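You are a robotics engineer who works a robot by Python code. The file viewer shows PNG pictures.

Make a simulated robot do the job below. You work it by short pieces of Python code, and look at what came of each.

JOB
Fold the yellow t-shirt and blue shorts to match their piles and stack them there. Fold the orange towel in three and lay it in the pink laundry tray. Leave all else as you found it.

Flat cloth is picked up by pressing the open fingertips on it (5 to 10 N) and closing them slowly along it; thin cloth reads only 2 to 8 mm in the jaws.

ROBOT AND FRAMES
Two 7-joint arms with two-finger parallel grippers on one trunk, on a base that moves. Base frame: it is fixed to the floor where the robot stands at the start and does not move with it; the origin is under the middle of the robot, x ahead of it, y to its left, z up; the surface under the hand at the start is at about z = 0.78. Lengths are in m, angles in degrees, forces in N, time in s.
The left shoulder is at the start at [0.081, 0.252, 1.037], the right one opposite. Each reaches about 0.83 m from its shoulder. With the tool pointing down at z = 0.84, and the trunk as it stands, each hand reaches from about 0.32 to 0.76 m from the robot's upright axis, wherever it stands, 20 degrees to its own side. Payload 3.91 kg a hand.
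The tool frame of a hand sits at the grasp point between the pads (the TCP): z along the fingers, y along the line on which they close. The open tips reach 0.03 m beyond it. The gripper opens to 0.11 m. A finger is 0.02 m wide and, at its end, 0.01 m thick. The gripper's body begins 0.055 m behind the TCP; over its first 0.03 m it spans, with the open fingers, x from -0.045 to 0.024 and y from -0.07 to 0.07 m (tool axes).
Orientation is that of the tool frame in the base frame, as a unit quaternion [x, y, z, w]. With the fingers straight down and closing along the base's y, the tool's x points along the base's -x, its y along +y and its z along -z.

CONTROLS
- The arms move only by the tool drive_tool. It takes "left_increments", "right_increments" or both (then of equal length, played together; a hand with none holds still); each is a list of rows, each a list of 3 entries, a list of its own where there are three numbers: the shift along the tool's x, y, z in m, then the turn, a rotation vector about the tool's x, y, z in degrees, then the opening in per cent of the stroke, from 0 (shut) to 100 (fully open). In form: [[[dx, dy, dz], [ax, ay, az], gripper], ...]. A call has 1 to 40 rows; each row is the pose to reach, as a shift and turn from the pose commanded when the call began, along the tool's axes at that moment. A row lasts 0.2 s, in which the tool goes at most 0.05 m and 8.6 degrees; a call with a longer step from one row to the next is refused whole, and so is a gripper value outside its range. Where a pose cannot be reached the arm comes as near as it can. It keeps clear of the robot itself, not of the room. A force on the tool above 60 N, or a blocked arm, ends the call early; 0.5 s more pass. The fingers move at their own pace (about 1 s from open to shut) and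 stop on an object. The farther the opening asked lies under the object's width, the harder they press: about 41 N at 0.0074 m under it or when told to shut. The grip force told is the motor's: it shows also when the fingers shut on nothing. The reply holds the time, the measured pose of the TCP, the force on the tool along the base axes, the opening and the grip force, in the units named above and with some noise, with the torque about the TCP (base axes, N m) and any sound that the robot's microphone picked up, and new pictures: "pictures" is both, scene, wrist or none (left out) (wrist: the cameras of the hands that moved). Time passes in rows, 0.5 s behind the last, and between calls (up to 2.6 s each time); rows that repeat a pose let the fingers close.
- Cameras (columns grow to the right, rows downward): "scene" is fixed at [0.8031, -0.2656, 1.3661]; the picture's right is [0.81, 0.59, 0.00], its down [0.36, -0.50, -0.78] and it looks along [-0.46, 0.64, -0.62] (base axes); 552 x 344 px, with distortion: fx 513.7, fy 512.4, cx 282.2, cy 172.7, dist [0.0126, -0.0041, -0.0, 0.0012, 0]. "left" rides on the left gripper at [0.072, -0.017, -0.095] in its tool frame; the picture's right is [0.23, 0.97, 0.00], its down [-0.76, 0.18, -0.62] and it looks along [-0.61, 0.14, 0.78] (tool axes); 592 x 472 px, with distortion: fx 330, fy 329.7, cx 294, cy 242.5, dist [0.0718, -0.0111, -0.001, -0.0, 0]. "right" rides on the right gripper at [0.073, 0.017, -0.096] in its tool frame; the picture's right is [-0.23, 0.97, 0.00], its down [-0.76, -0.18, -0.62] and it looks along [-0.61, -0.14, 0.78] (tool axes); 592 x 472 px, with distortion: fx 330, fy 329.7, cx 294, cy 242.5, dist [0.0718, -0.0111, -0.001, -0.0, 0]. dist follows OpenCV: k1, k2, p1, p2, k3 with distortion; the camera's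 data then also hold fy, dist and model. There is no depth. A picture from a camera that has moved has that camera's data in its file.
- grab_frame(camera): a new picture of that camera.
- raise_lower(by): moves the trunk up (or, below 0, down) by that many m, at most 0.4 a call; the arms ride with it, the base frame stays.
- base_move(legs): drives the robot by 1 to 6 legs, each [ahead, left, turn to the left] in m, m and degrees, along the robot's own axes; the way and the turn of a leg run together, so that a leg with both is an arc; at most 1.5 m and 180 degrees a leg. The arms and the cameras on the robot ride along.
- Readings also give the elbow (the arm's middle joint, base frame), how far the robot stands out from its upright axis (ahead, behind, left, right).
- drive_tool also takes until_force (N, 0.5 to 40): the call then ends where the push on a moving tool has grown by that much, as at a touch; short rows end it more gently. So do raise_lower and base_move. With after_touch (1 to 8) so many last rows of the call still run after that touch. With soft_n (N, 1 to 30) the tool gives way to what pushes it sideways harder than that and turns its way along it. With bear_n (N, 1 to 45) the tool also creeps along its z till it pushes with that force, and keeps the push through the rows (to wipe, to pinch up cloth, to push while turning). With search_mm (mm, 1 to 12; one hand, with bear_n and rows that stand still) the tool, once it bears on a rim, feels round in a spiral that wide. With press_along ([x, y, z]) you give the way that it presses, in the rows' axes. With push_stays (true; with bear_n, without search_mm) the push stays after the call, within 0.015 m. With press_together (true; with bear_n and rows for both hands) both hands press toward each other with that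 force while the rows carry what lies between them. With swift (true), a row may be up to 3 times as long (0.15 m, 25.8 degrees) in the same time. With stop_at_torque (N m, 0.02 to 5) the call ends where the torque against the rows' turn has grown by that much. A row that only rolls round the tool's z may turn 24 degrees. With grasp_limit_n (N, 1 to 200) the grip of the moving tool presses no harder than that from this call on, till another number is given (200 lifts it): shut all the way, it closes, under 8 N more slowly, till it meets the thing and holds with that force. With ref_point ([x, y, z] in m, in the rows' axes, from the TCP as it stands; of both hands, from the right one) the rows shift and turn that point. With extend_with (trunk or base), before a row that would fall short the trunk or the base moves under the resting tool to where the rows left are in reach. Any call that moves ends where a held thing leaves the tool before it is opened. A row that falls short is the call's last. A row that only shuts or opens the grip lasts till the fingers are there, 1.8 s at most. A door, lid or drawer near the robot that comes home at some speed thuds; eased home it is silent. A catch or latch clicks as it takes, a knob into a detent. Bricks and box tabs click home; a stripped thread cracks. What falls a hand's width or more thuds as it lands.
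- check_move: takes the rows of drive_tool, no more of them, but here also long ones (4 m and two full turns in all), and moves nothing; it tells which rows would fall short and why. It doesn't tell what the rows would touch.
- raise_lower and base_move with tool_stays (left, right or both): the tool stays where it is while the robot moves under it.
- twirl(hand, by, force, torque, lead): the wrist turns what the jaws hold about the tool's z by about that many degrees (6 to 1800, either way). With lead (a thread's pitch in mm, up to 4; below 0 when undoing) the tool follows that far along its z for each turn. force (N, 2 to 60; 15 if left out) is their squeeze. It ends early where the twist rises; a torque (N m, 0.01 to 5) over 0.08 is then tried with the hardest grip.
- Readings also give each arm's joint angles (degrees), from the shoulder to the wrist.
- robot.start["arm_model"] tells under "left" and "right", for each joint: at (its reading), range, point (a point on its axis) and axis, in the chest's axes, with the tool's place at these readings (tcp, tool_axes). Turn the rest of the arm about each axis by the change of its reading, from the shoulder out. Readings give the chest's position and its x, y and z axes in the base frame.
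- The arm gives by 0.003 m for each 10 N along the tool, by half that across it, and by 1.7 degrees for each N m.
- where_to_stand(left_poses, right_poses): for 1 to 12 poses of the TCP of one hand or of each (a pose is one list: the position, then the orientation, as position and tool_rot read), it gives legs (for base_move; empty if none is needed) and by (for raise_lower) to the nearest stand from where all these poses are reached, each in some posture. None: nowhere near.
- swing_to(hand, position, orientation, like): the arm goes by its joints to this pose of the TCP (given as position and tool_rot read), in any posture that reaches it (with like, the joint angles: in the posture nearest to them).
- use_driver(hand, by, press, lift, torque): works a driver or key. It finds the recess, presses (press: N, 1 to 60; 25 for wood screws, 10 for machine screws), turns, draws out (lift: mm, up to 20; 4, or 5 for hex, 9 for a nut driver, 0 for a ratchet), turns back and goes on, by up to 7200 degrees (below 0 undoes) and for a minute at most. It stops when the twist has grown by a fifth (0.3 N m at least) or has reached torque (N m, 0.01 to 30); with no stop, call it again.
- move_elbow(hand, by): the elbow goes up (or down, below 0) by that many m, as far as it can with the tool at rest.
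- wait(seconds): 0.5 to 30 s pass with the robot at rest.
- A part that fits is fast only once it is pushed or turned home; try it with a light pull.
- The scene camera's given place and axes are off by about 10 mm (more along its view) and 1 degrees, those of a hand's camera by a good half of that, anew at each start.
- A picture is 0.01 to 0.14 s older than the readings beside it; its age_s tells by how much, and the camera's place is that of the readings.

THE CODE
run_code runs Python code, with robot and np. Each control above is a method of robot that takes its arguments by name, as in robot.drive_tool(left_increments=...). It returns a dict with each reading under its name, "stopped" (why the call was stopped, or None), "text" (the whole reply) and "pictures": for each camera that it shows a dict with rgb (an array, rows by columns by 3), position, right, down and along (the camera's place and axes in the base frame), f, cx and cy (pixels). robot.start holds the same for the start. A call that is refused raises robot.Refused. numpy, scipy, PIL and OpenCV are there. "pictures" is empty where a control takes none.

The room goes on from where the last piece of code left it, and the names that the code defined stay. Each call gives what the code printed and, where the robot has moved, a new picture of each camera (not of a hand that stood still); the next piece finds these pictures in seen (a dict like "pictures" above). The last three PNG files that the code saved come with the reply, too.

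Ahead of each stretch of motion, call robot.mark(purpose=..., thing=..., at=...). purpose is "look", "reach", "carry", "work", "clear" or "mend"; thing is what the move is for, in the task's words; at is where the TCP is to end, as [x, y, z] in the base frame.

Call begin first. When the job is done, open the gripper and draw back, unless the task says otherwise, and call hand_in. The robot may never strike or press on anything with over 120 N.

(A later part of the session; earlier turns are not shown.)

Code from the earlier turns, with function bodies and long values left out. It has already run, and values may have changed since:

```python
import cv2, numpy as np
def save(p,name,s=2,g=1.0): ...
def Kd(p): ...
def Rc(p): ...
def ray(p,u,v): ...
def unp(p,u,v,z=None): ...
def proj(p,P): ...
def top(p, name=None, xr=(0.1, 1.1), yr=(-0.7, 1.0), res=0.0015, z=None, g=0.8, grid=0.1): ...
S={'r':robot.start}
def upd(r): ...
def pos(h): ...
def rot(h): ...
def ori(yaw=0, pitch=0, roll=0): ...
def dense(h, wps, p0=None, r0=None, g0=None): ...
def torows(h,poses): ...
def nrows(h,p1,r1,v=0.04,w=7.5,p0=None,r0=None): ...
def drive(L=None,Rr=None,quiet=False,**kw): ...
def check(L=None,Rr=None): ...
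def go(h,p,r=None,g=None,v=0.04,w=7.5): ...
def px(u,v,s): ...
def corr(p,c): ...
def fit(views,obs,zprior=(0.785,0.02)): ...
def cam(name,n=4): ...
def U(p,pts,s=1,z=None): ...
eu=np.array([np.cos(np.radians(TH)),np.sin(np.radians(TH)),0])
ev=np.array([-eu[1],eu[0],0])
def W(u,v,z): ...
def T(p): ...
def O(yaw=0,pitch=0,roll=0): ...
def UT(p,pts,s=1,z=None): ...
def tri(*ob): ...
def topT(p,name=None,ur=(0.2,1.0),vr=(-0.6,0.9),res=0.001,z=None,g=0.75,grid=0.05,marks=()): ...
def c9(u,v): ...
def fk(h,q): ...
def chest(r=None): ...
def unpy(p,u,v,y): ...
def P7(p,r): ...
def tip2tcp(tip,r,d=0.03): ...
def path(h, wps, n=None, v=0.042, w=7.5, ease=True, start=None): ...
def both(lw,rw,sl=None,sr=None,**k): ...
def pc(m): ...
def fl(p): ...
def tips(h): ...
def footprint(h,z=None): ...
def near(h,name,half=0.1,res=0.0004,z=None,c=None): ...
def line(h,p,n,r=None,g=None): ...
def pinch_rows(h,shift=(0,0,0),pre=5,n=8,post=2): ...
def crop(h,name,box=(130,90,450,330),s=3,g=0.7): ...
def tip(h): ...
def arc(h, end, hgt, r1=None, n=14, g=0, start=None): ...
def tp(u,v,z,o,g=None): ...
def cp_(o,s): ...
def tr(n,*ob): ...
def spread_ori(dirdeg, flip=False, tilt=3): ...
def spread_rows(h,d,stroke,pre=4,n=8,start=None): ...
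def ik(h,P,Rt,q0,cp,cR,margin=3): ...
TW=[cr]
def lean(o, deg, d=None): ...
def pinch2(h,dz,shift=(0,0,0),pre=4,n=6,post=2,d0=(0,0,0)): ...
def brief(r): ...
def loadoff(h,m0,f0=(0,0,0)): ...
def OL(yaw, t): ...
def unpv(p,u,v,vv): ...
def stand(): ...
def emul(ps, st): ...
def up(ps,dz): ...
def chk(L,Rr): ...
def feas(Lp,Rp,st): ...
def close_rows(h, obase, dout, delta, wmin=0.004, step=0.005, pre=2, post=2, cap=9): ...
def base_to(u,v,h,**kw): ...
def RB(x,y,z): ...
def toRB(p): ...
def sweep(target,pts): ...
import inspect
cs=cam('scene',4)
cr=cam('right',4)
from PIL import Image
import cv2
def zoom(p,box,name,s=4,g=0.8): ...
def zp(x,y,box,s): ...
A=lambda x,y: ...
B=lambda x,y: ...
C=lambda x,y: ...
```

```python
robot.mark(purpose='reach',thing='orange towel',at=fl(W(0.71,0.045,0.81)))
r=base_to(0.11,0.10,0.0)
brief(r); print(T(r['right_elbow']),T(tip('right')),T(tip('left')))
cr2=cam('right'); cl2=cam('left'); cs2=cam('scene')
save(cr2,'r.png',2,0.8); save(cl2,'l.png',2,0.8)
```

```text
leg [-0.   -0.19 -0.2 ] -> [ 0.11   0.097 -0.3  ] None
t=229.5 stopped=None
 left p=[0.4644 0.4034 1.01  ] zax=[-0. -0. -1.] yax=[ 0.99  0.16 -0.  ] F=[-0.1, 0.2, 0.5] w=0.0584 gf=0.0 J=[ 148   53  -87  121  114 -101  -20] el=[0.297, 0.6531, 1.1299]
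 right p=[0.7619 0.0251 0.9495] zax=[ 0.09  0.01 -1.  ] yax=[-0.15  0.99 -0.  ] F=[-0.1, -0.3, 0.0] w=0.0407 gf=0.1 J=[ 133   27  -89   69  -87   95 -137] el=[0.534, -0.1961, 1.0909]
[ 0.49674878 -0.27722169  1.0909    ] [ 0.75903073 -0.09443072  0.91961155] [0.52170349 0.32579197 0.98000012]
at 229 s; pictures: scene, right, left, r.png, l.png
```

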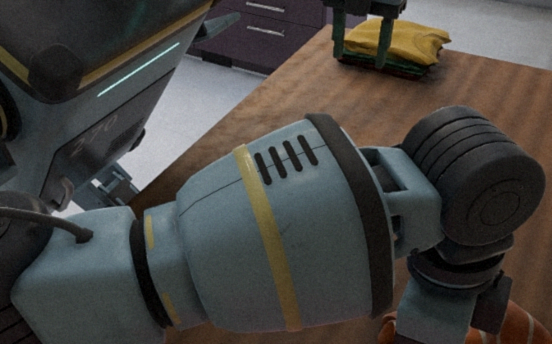

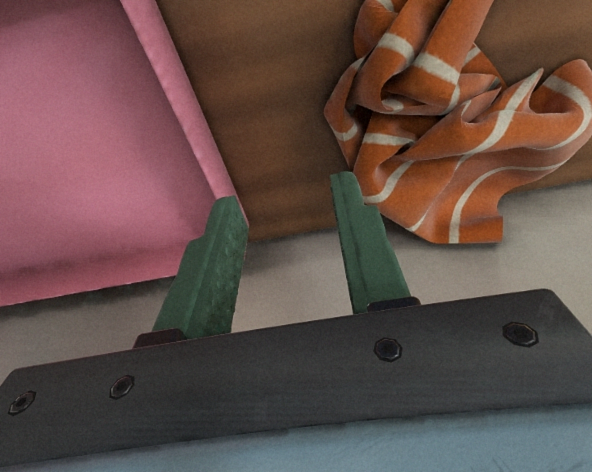

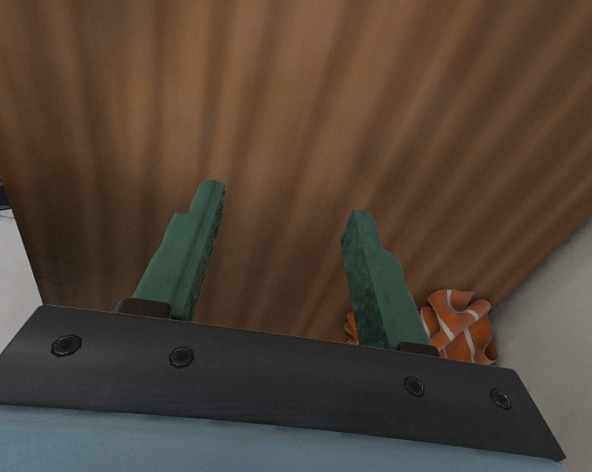

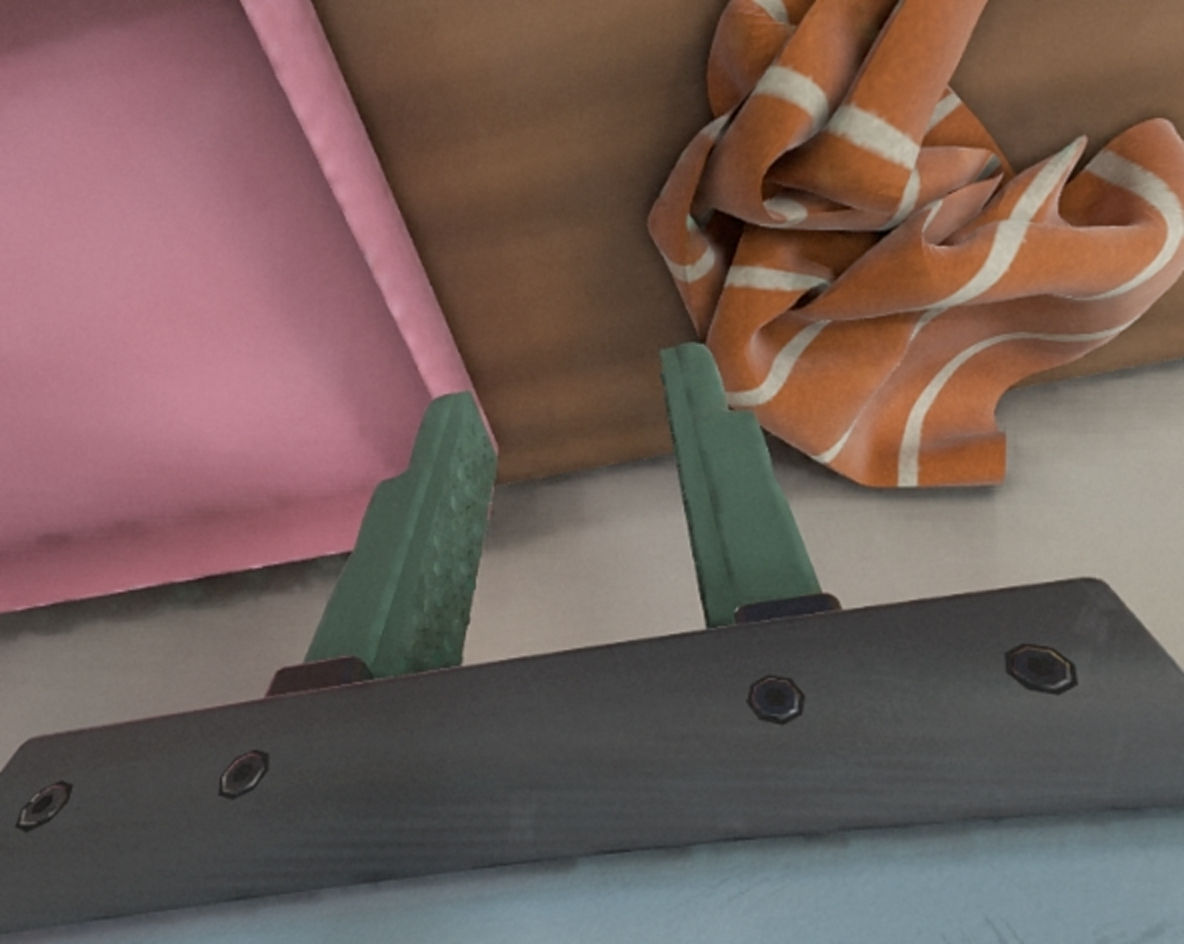

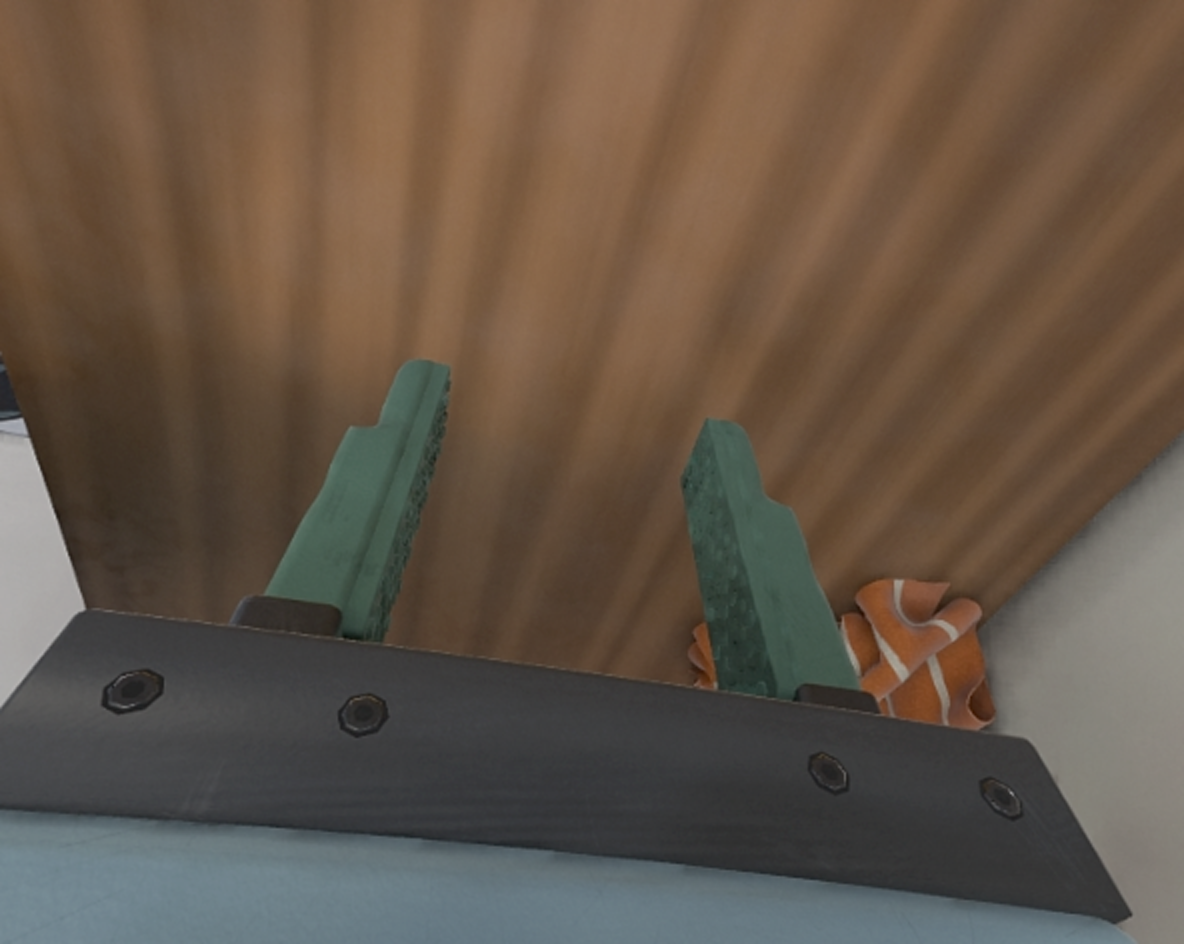

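```python
robot.mark(purpose='reach',thing='orange towel (first corner)',at=fl(W(0.705,0.05,0.81)))
L,Rr=both([tp(0.675,0.085,0.85,O(-128),pc(0.04))],[tp(0.60,-0.17,0.90,O(0,0),pc(0.04))])
print(len(L),chk(L,Rr))
r=drive(L,Rr)
cl3=cam('left'); cr3=cam('right'); cs3=cam('scene')
save(cl3,'l.png',2,0.8); save(cr3,'r.png',2,0.8)
```

```text
8 {}
t=231.7 stopped=None
 left p=[0.6534 0.1893 0.8808] zax=[ 0.  0. -1.] yax=[ 0.88 -0.48  0.  ] F=[0.0, 0.2, 0.2] w=0.0416 gf=0.0 J=[130   6 -94  72  97 -89 -62] el=[0.462, 0.4319, 1.0719]
 right p=[ 0.6198 -0.0738  0.93  ] zax=[-0.  0. -1.] yax=[-0.16  0.99  0.  ] F=[0.1, -0.4, 0.2] w=0.0407 gf=0.1 J=[ 133   54  -87  110  -81   98 -124] el=[0.465, -0.3369, 1.0741]
at 232 s; pictures: scene, right, left, l.png, r.png
```

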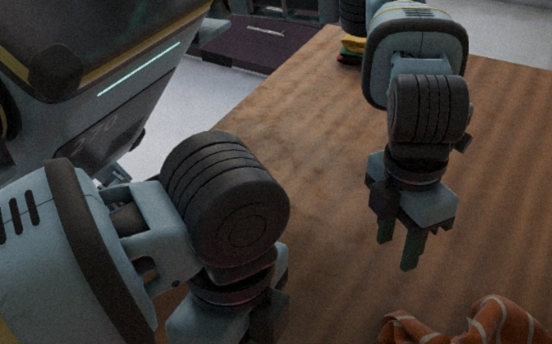

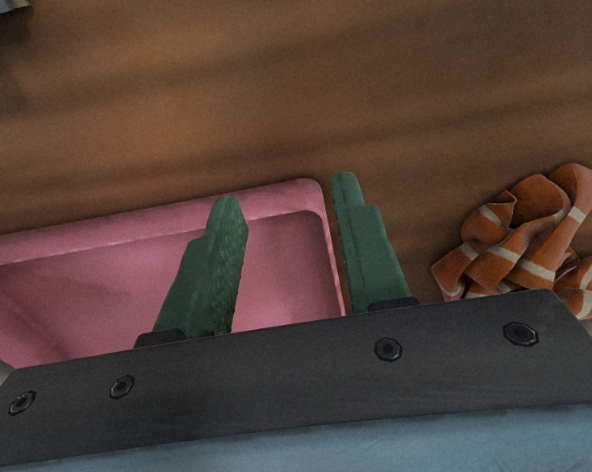

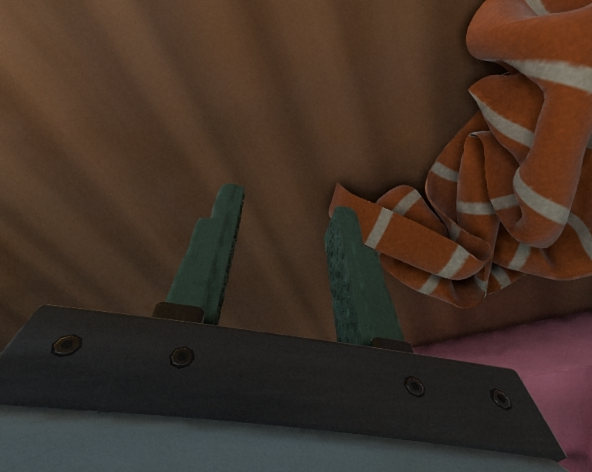

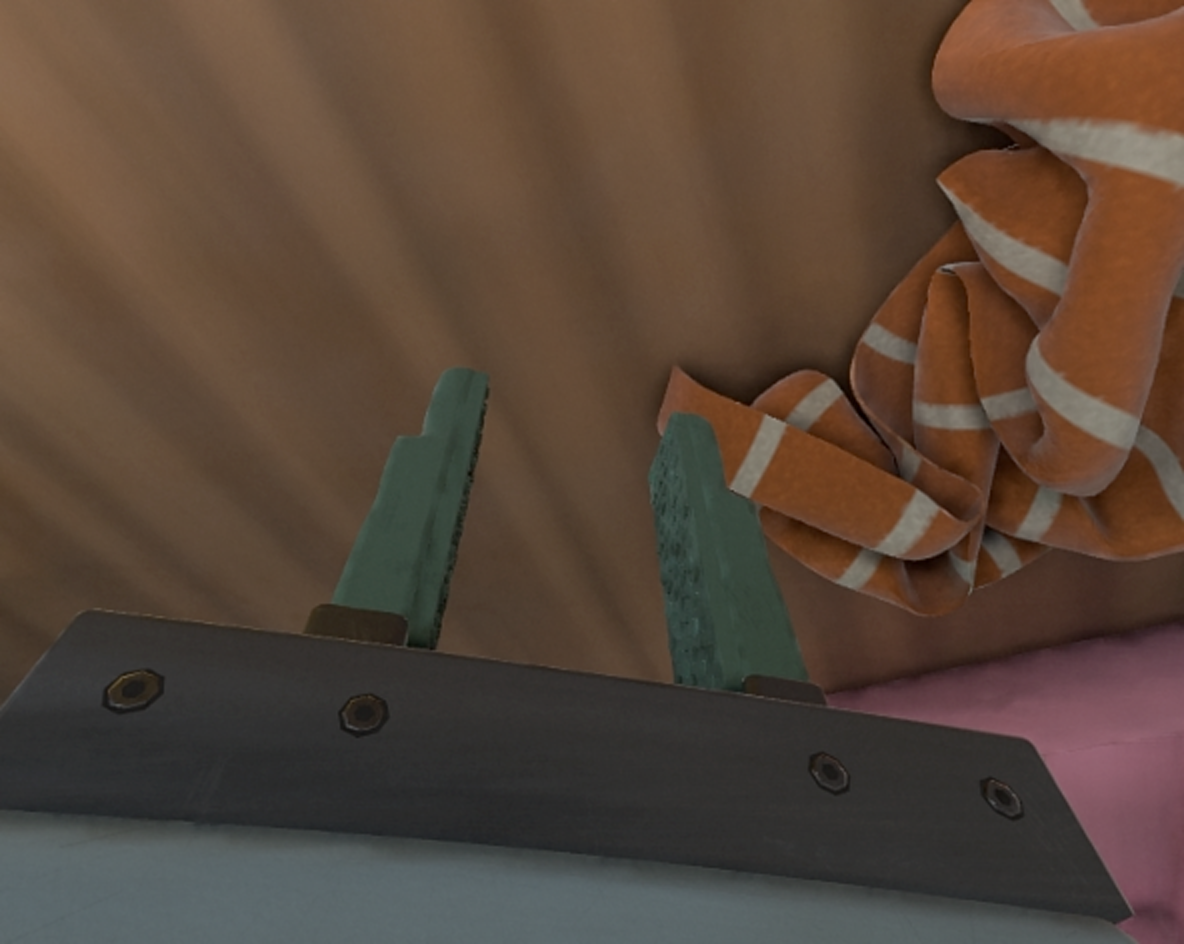

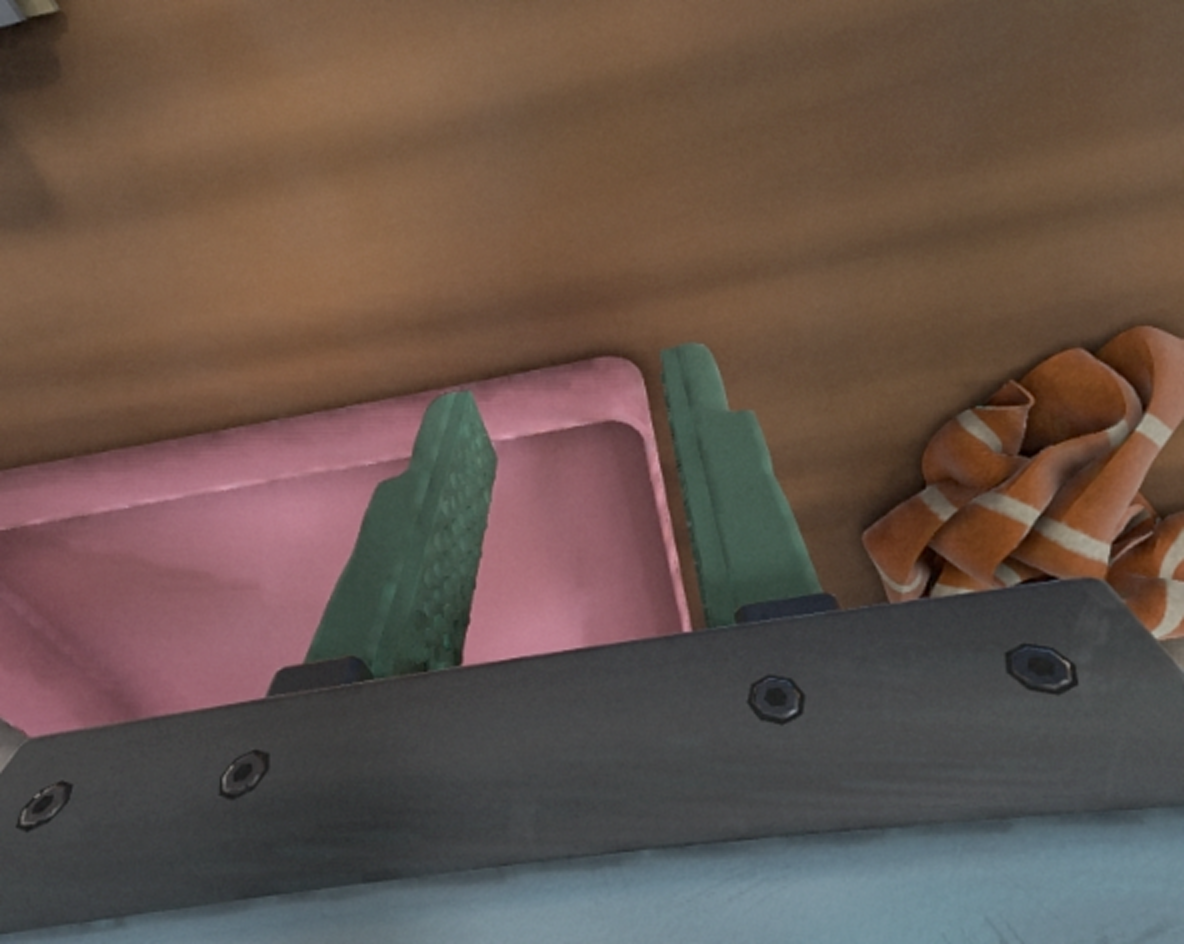

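```python
zoom(cr3,(420,140,592,312),'a.png',6,0.6)
zoom(cl3,(300,150,500,320),'b.png',6,0.6)
tr('corner',(cr,A(535,72)),(cl3,C(677,367)))
tr('stripe1',(cr,A(478,315)),(cl3,C(775,421)),(cs,B(330,287)))
tr('stripe1 fold',(cr,A(300,235)),(cl3,C(741,492)))
tr('stripe2',(cr,A(385,607)),(cl3,C(928,498)),(cs,B(480,380)))
tr('under',(cr,A(530,420)),(cl3,C(836,388)))
for z in(0.78,0.79,0.80): print(T(unp(cl3,*C(677,367),z=z)))
```

```text
corner [0.698 0.066 0.83 ] [np.float64(12.1), np.float64(10.1)]
stripe1 [0.726 0.031 0.808] [np.float64(13.5), np.float64(23.1), np.float64(6.1)]
stripe1 fold [0.704 0.037 0.852] [np.float64(14.6), np.float64(12.8)]
stripe2 [0.759 0.004 0.833] [np.float64(12.7), np.float64(27.0), np.float64(6.4)]
under [0.734 0.05  0.84 ] [np.float64(11.8), np.float64(13.6)]
[0.68986999 0.04198185 0.78      ]
[0.69078114 0.04757273 0.79      ]
[0.6916923  0.05316361 0.8       ]
at 232 s; pictures: a.png, b.png
```

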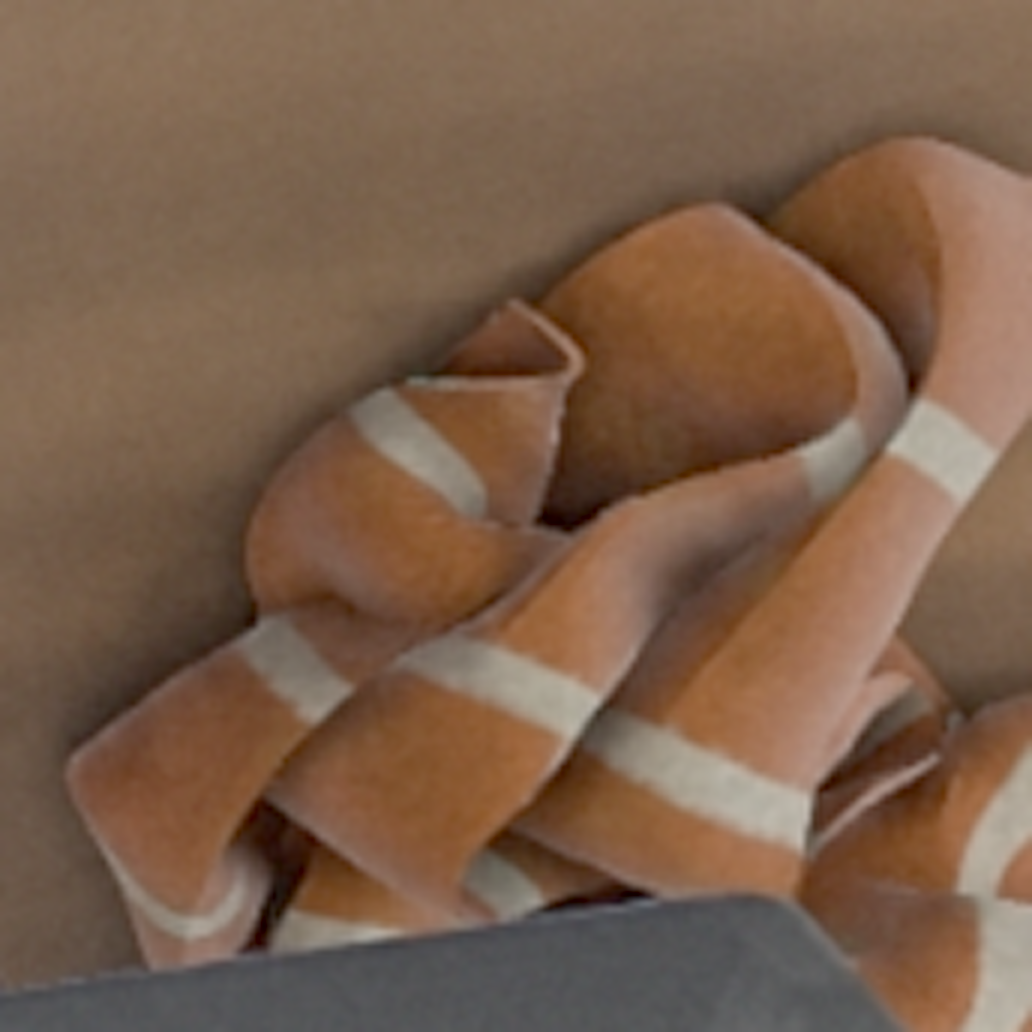

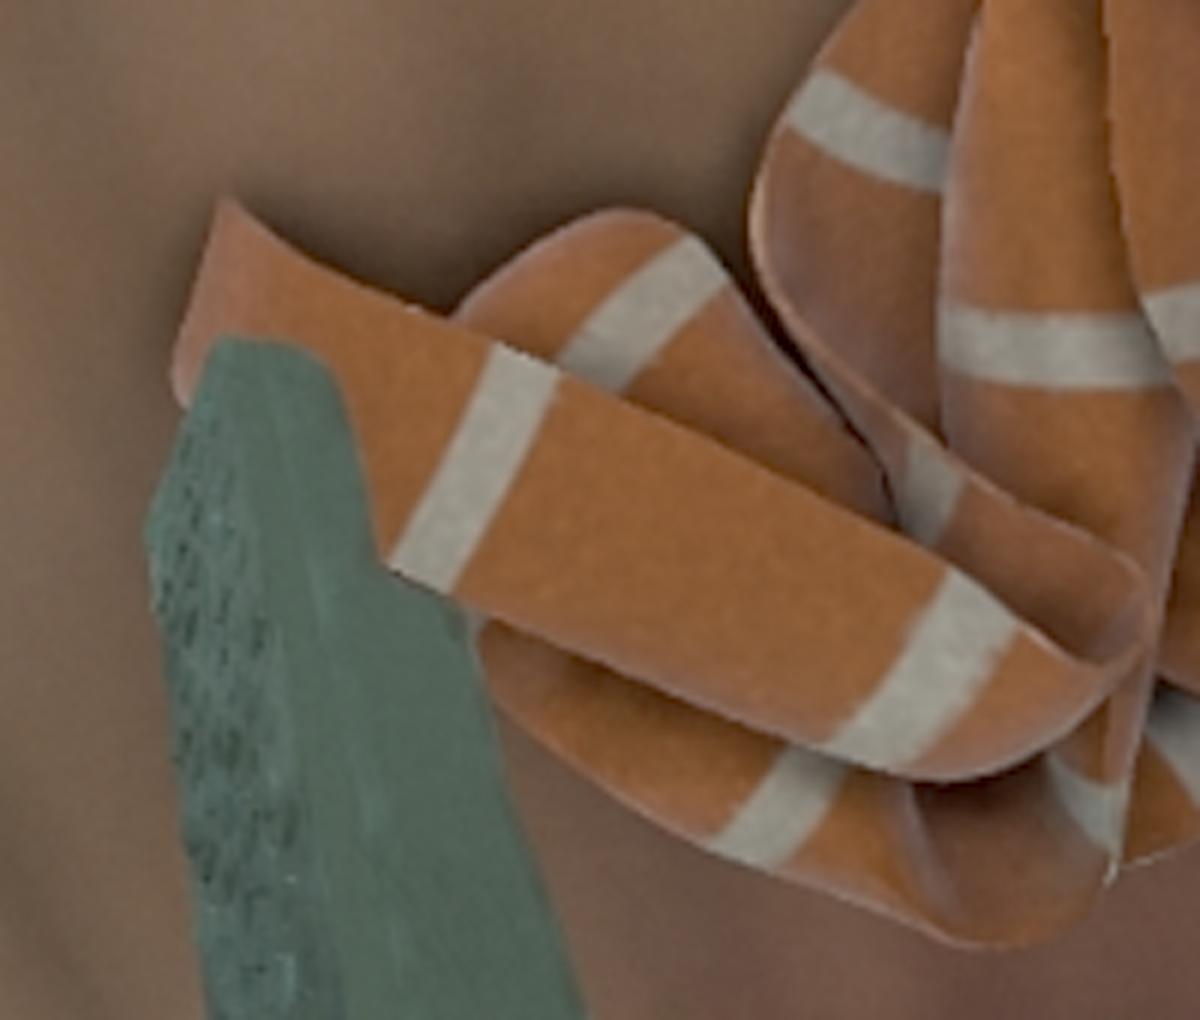

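```python
c0=T(unp(cl3,*C(677,367),z=0.787)); s1=T(unp(cl3,*C(775,421),z=0.803)); s2=T(unp(cl3,*C(928,498),z=0.829))
print(c0,s1,s2,np.degrees(np.arctan2(*(s1-c0)[1::-1])),np.degrees(np.arctan2(*(s2-s1)[1::-1])))
def dv(a): return np.array([np.cos(np.radians(a)),np.sin(np.radians(a))])
cc=c0[:2]+0.004*dv(52)
m=cc+0.006*dv(-38)+0.007*dv(-128); print(m)
L=path('left',[tp(m[0],m[1],0.812,O(-128),pc(0.04))],v=0.025)
r=drive(L)
cl4=cam('left'); zoom(cl4,(170,90,470,330),'a.png',4,0.7)
near('left','b.png',half=0.06,res=0.00025,z=0.79)
```

```text
[0.6905078  0.04589547 0.787     ] [0.71380311 0.02353905 0.803     ] [ 0.74658028 -0.00265537  0.829     ] -43.821804939422485 -38.630678280124535
[0.69338888 0.03983747]
t=232.9 stopped=None
 left p=[0.6782 0.1482 0.8415] zax=[-0. -0. -1.] yax=[ 0.88 -0.48  0.  ] F=[0.0, 0.1, 0.4] w=0.0416 gf=0.1 J=[125  -4 -95  58  94 -87 -66] el=[0.4691, 0.3739, 1.046]
 right p=[ 0.6198 -0.0736  0.9302] zax=[-0.  0. -1.] yax=[-0.16  0.99  0.  ] F=[-0.1, -0.2, 0.2] w=0.0407 gf=0.0 J=[ 133   54  -87  110  -81   98 -124] el=[0.465, -0.3369, 1.0741]
at 233 s; pictures: scene, left, a.png, b.png
```

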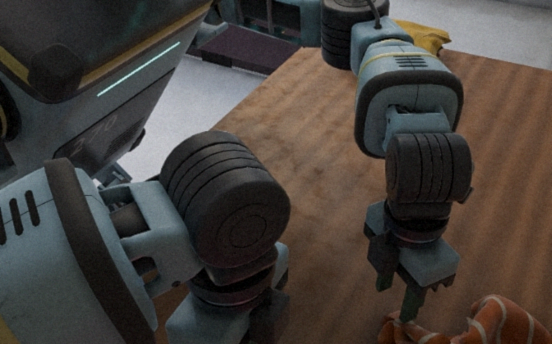

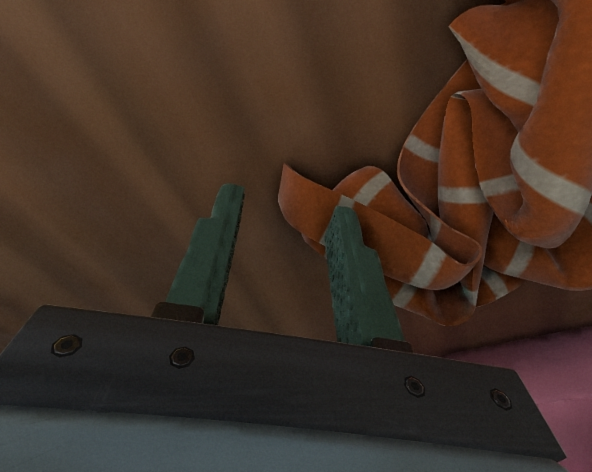

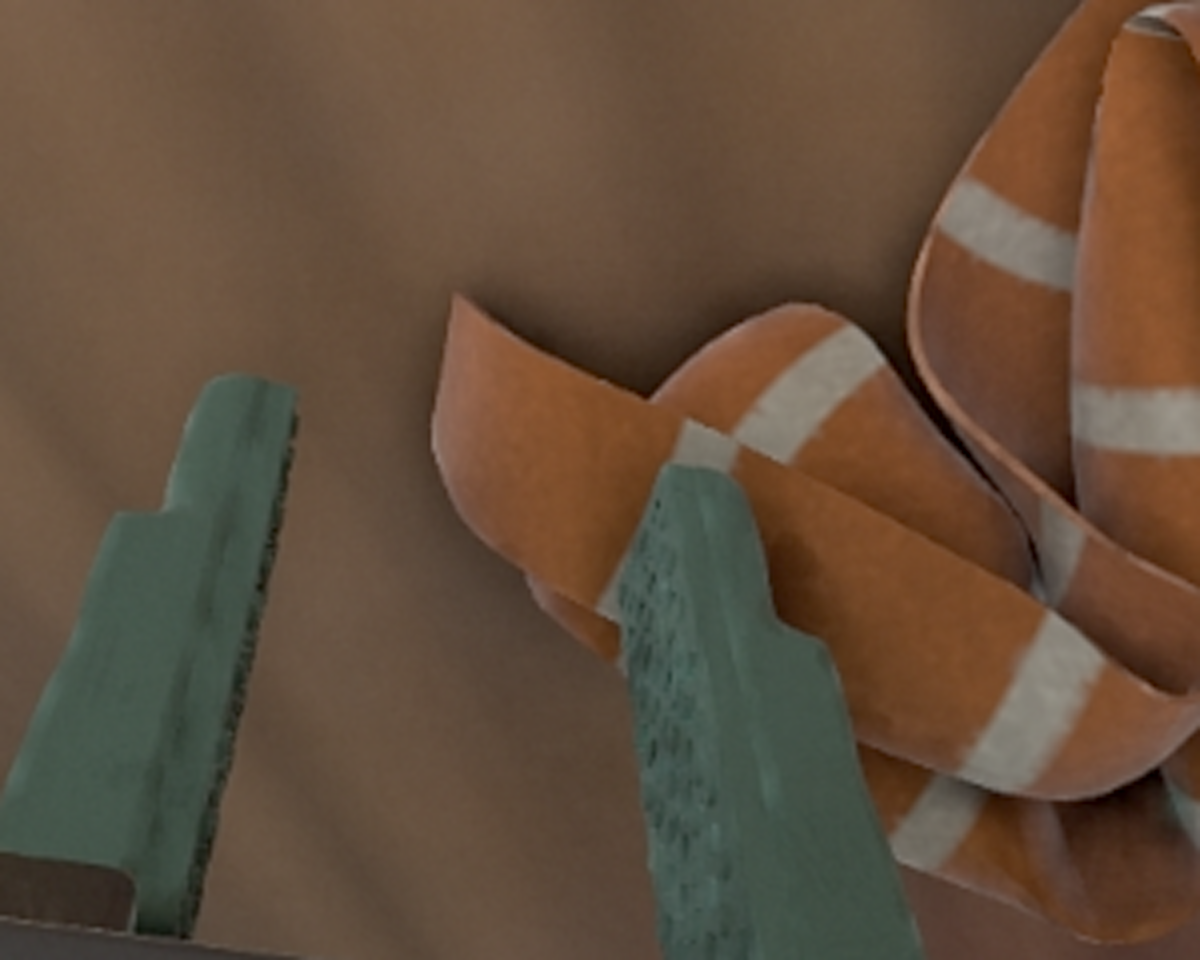

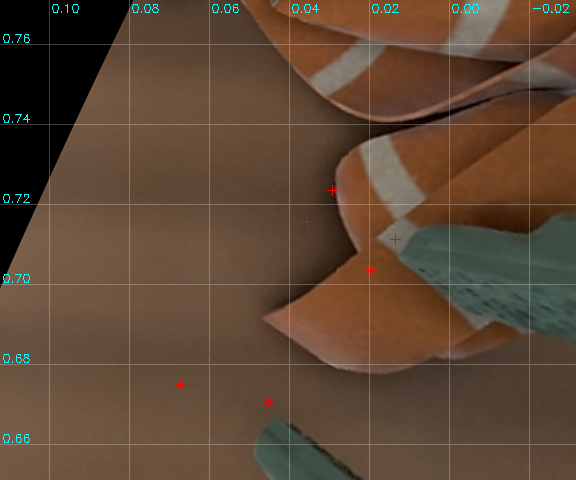

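```python
D=lambda x,y: zp(x,y,(170,90),4); E=lambda x,y: zp(x,y,(300,150),6)
pc_=tr('corner',(cl3,E(228,197)),(cl4,D(457,292)))
p1=tr('stripe1 a',(cl3,E(497,342)),(cl4,D(686,419)))
p2=tr('stripe2',(cl3,E(952,570)),(cl4,D(1052,610)))
p3=tr('under',(cl3,E(695,237)),(cl4,D(848,323)))
p4=tr('stripe1 fold',(cl3,E(390,570)),(cl4,D(597,608)))
M=rot('left');t=tip('left')
for n,p in (('c',pc_),('s1',p1),('s2',p2),('un',p3),('s1f',p4)): print(n,np.round(M.inv().apply(p-t),4))
w=S['r']['left_gripper_width']
for s in(-1,1):
    for a in(0.01,-0.01):
        q=proj(cl4,t+M.apply([a,s*w/2,0])); print(s,a,np.round((q-np.array([170,90])+0.5)*4-0.5))
```

```text
corner [0.69  0.043 0.78 ] [np.float64(0.1), np.float64(0.2)]
stripe1 a [0.712 0.019 0.791] [np.float64(0.3), np.float64(0.4)]
stripe2 [0.742 0.011 0.838] [np.float64(0.1), np.float64(0.0)]
under [0.734 0.024 0.792] [np.float64(0.1), np.float64(0.2)]
stripe1 fold [0.693 0.005 0.806] [np.float64(0.4), np.float64(0.5)]
c [-0.0001 -0.0042  0.0317]
s1 [-0.0051  0.0279  0.0203]
s2 [ 0.0069  0.0568 -0.0263]
un [0.0126 0.0427 0.0194]
s1f [-0.0277  0.0214  0.0054]
-1 0.01 [318. 300.]
-1 -0.01 [292. 457.]
1 0.01 [689. 382.]
1 -0.01 [636. 526.]
at 233 s; pictures: none, as the robot has not moved
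```

```python
m0=np.array(S['r']['left_moment']); f0=np.array(S['r']['left_contact_force'])
dout=-(dv(-38)[0]*eu+dv(-38)[1]*ev)
ob=O(-128); o1=lean(ob,-2.0,dout)
m2=m+0.003*dv(-38)+0.001*dv(52)
print(o1.apply([0,1,0]),dout)
L=path('left',[tp(m2[0],m2[1],0.787,o1,pc(0.04))],v=0.012)
r=drive(L,quiet=True)
r=drive([L[-1]]*5,bear_n=7)
print(T(tip('left')),loadoff('left',m0,f0))
cl5=cam('left'); zoom(cl5,(170,90,470,330),'a.png',4,0.6)
```

```text
[ 0.87408691 -0.48451429  0.0348995 ] [-0.87461971  0.48480962 -0.        ]
t=235.1 stopped=None
 left p=[0.6815 0.1476 0.8128] zax=[ 0.03 -0.02 -1.  ] yax=[ 0.88 -0.48  0.04] F=[-1.4, 0.2, 5.3] w=0.0414 gf=0.1 J=[123  -3 -97  59  92 -82 -66] el=[0.4689, 0.379, 1.032]
 right p=[ 0.6188 -0.0743  0.9303] zax=[-0.  0. -1.] yax=[-0.16  0.99  0.  ] F=[-0.1, -0.3, 0.1] w=0.0407 gf=0.0 J=[ 133   54  -87  110  -81   98 -124] el=[0.465, -0.338, 1.074]
   ! left_mean force : [-0.39, -0.09, 3.52]
   ! right_mean force : [-0.05, -0.26, 0.09]
[0.69702053 0.03840133 0.78282116] 0.03213807853622617
at 235 s; pictures: scene, left, a.png
```

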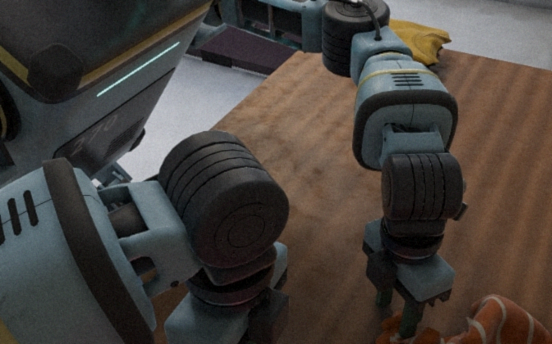

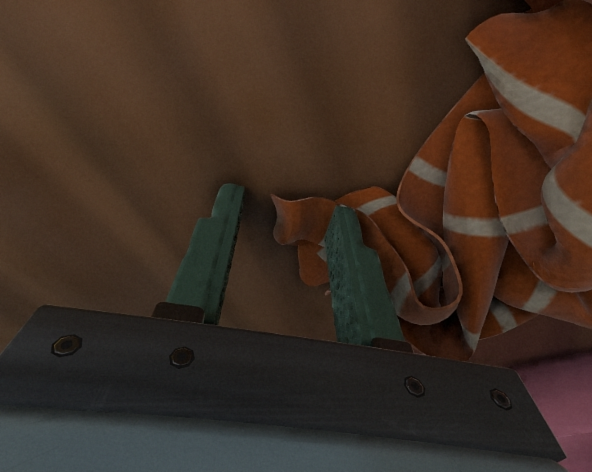

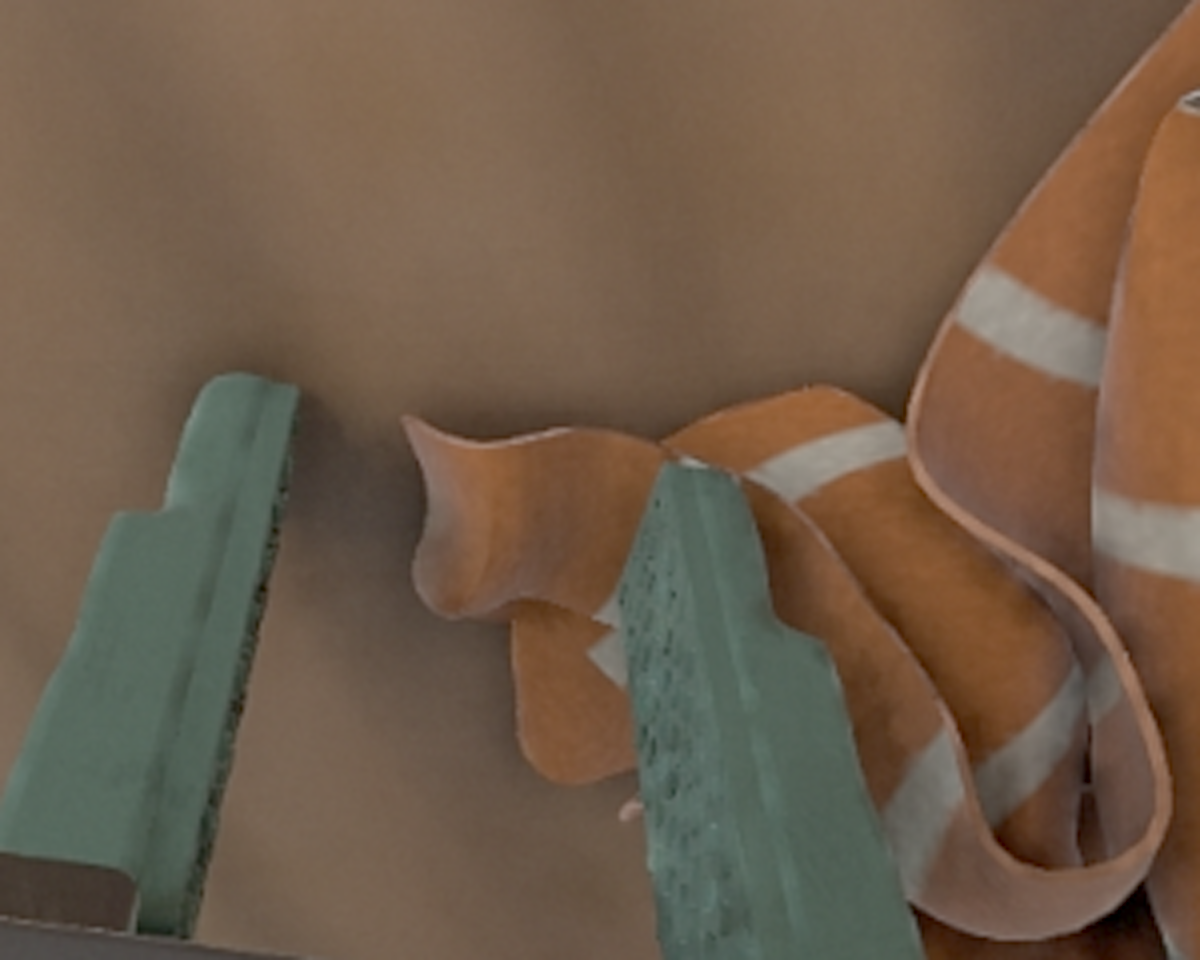

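```python
robot.mark(purpose='work',thing='orange towel (first corner)',at=fl(pos('left')))
rows=close_rows('left',ob,dout,0.002,pre=1,cap=6)
r=drive(rows,bear_n=6)
print(T(tip('left')))
cl6=cam('left'); zoom(cl6,(170,90,470,330),'a.png',4,0.6)
```

```text
t=237.5 stopped=None
 left p=[0.6957 0.1403 0.8126] zax=[ 0.09 -0.05 -0.99] yax=[ 0.87 -0.48  0.1 ] F=[-0.8, 0.5, 5.4] w=0.0025 gf=36.1 J=[123  -4 -96  57  90 -79 -66] el=[0.4691, 0.373, 1.0301]
 right p=[ 0.6189 -0.0742  0.9303] zax=[-0.  0. -1.] yax=[-0.16  0.99  0.  ] F=[0.1, -0.1, 0.1] w=0.0407 gf=0.1 J=[ 133   54  -87  110  -81   98 -124] el=[0.465, -0.338, 1.074]
   ! left_mean force : [-0.91, 0.75, 4.75]
   ! right_mean force : [0.04, -0.14, 0.16]
[0.71149653 0.02785666 0.78275672]
at 238 s; pictures: scene, left, a.png
```

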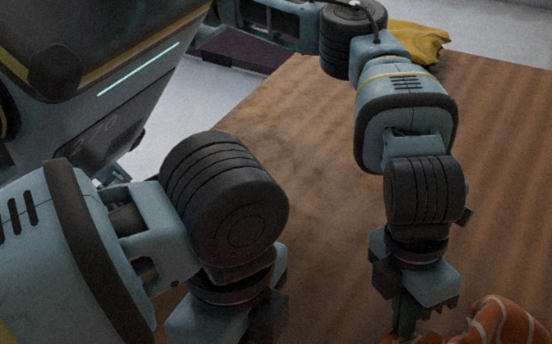

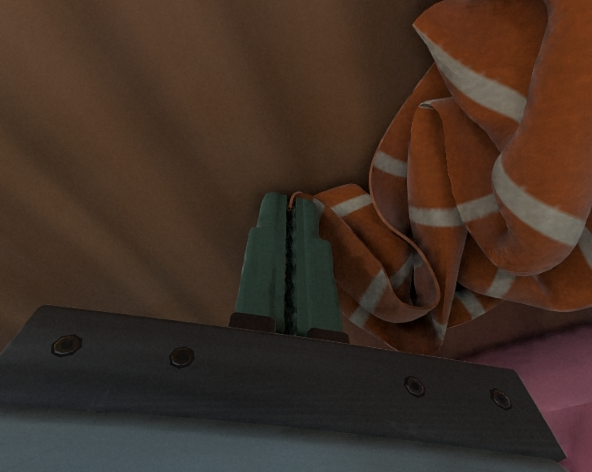

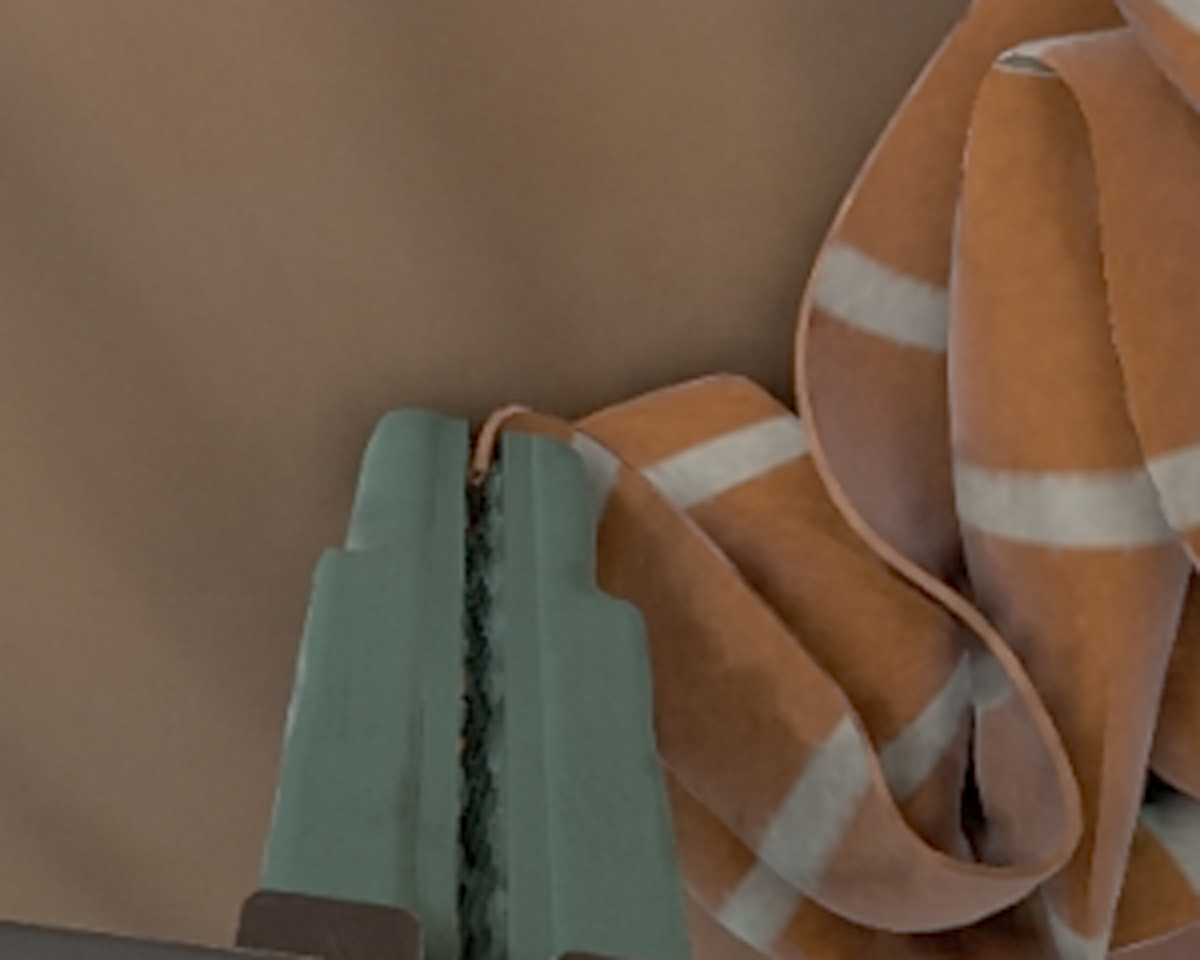

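```python
robot.mark(purpose='work',thing='orange towel (open out the short edge)',at=fl(W(0.63,0.20,0.92)))
L=path('left',[tp(0.70,0.05,0.83,O(-122),0),tp(0.63,0.20,0.89,O(-95),0)],v=0.028)
print(len(L),chk(L,None))
r=drive(L)
r=upd(robot.wait(seconds=0.5)) if False else r
cl7=cam('left',2); cr7=cam('right',2); cs7=cam('scene',2)
save(cl7,'l.png',2,0.7); save(cr7,'r.png',2,0.7); save(cs7,'s.png',2,0.7)
```

```text
9 {}
t=239.8 stopped=None
 left p=[0.5906 0.2953 0.9171] zax=[-0.01  0.   -1.  ] yax=[ 1.    0.07 -0.01] F=[-0.2, -0.1, 0.3] w=0.0025 gf=35.3 J=[134  27 -92  97 100 -92 -25] el=[0.4159, 0.548, 1.0939]
 right p=[ 0.6195 -0.0744  0.9299] zax=[-0.  0. -1.] yax=[-0.16  0.99  0.  ] F=[0.4, 0.1, -0.3] w=0.0407 gf=0.0 J=[ 133   54  -87  110  -81   98 -124] el=[0.465, -0.3379, 1.073]
at 240 s; pictures: scene, left, l.png, r.png, s.png
```

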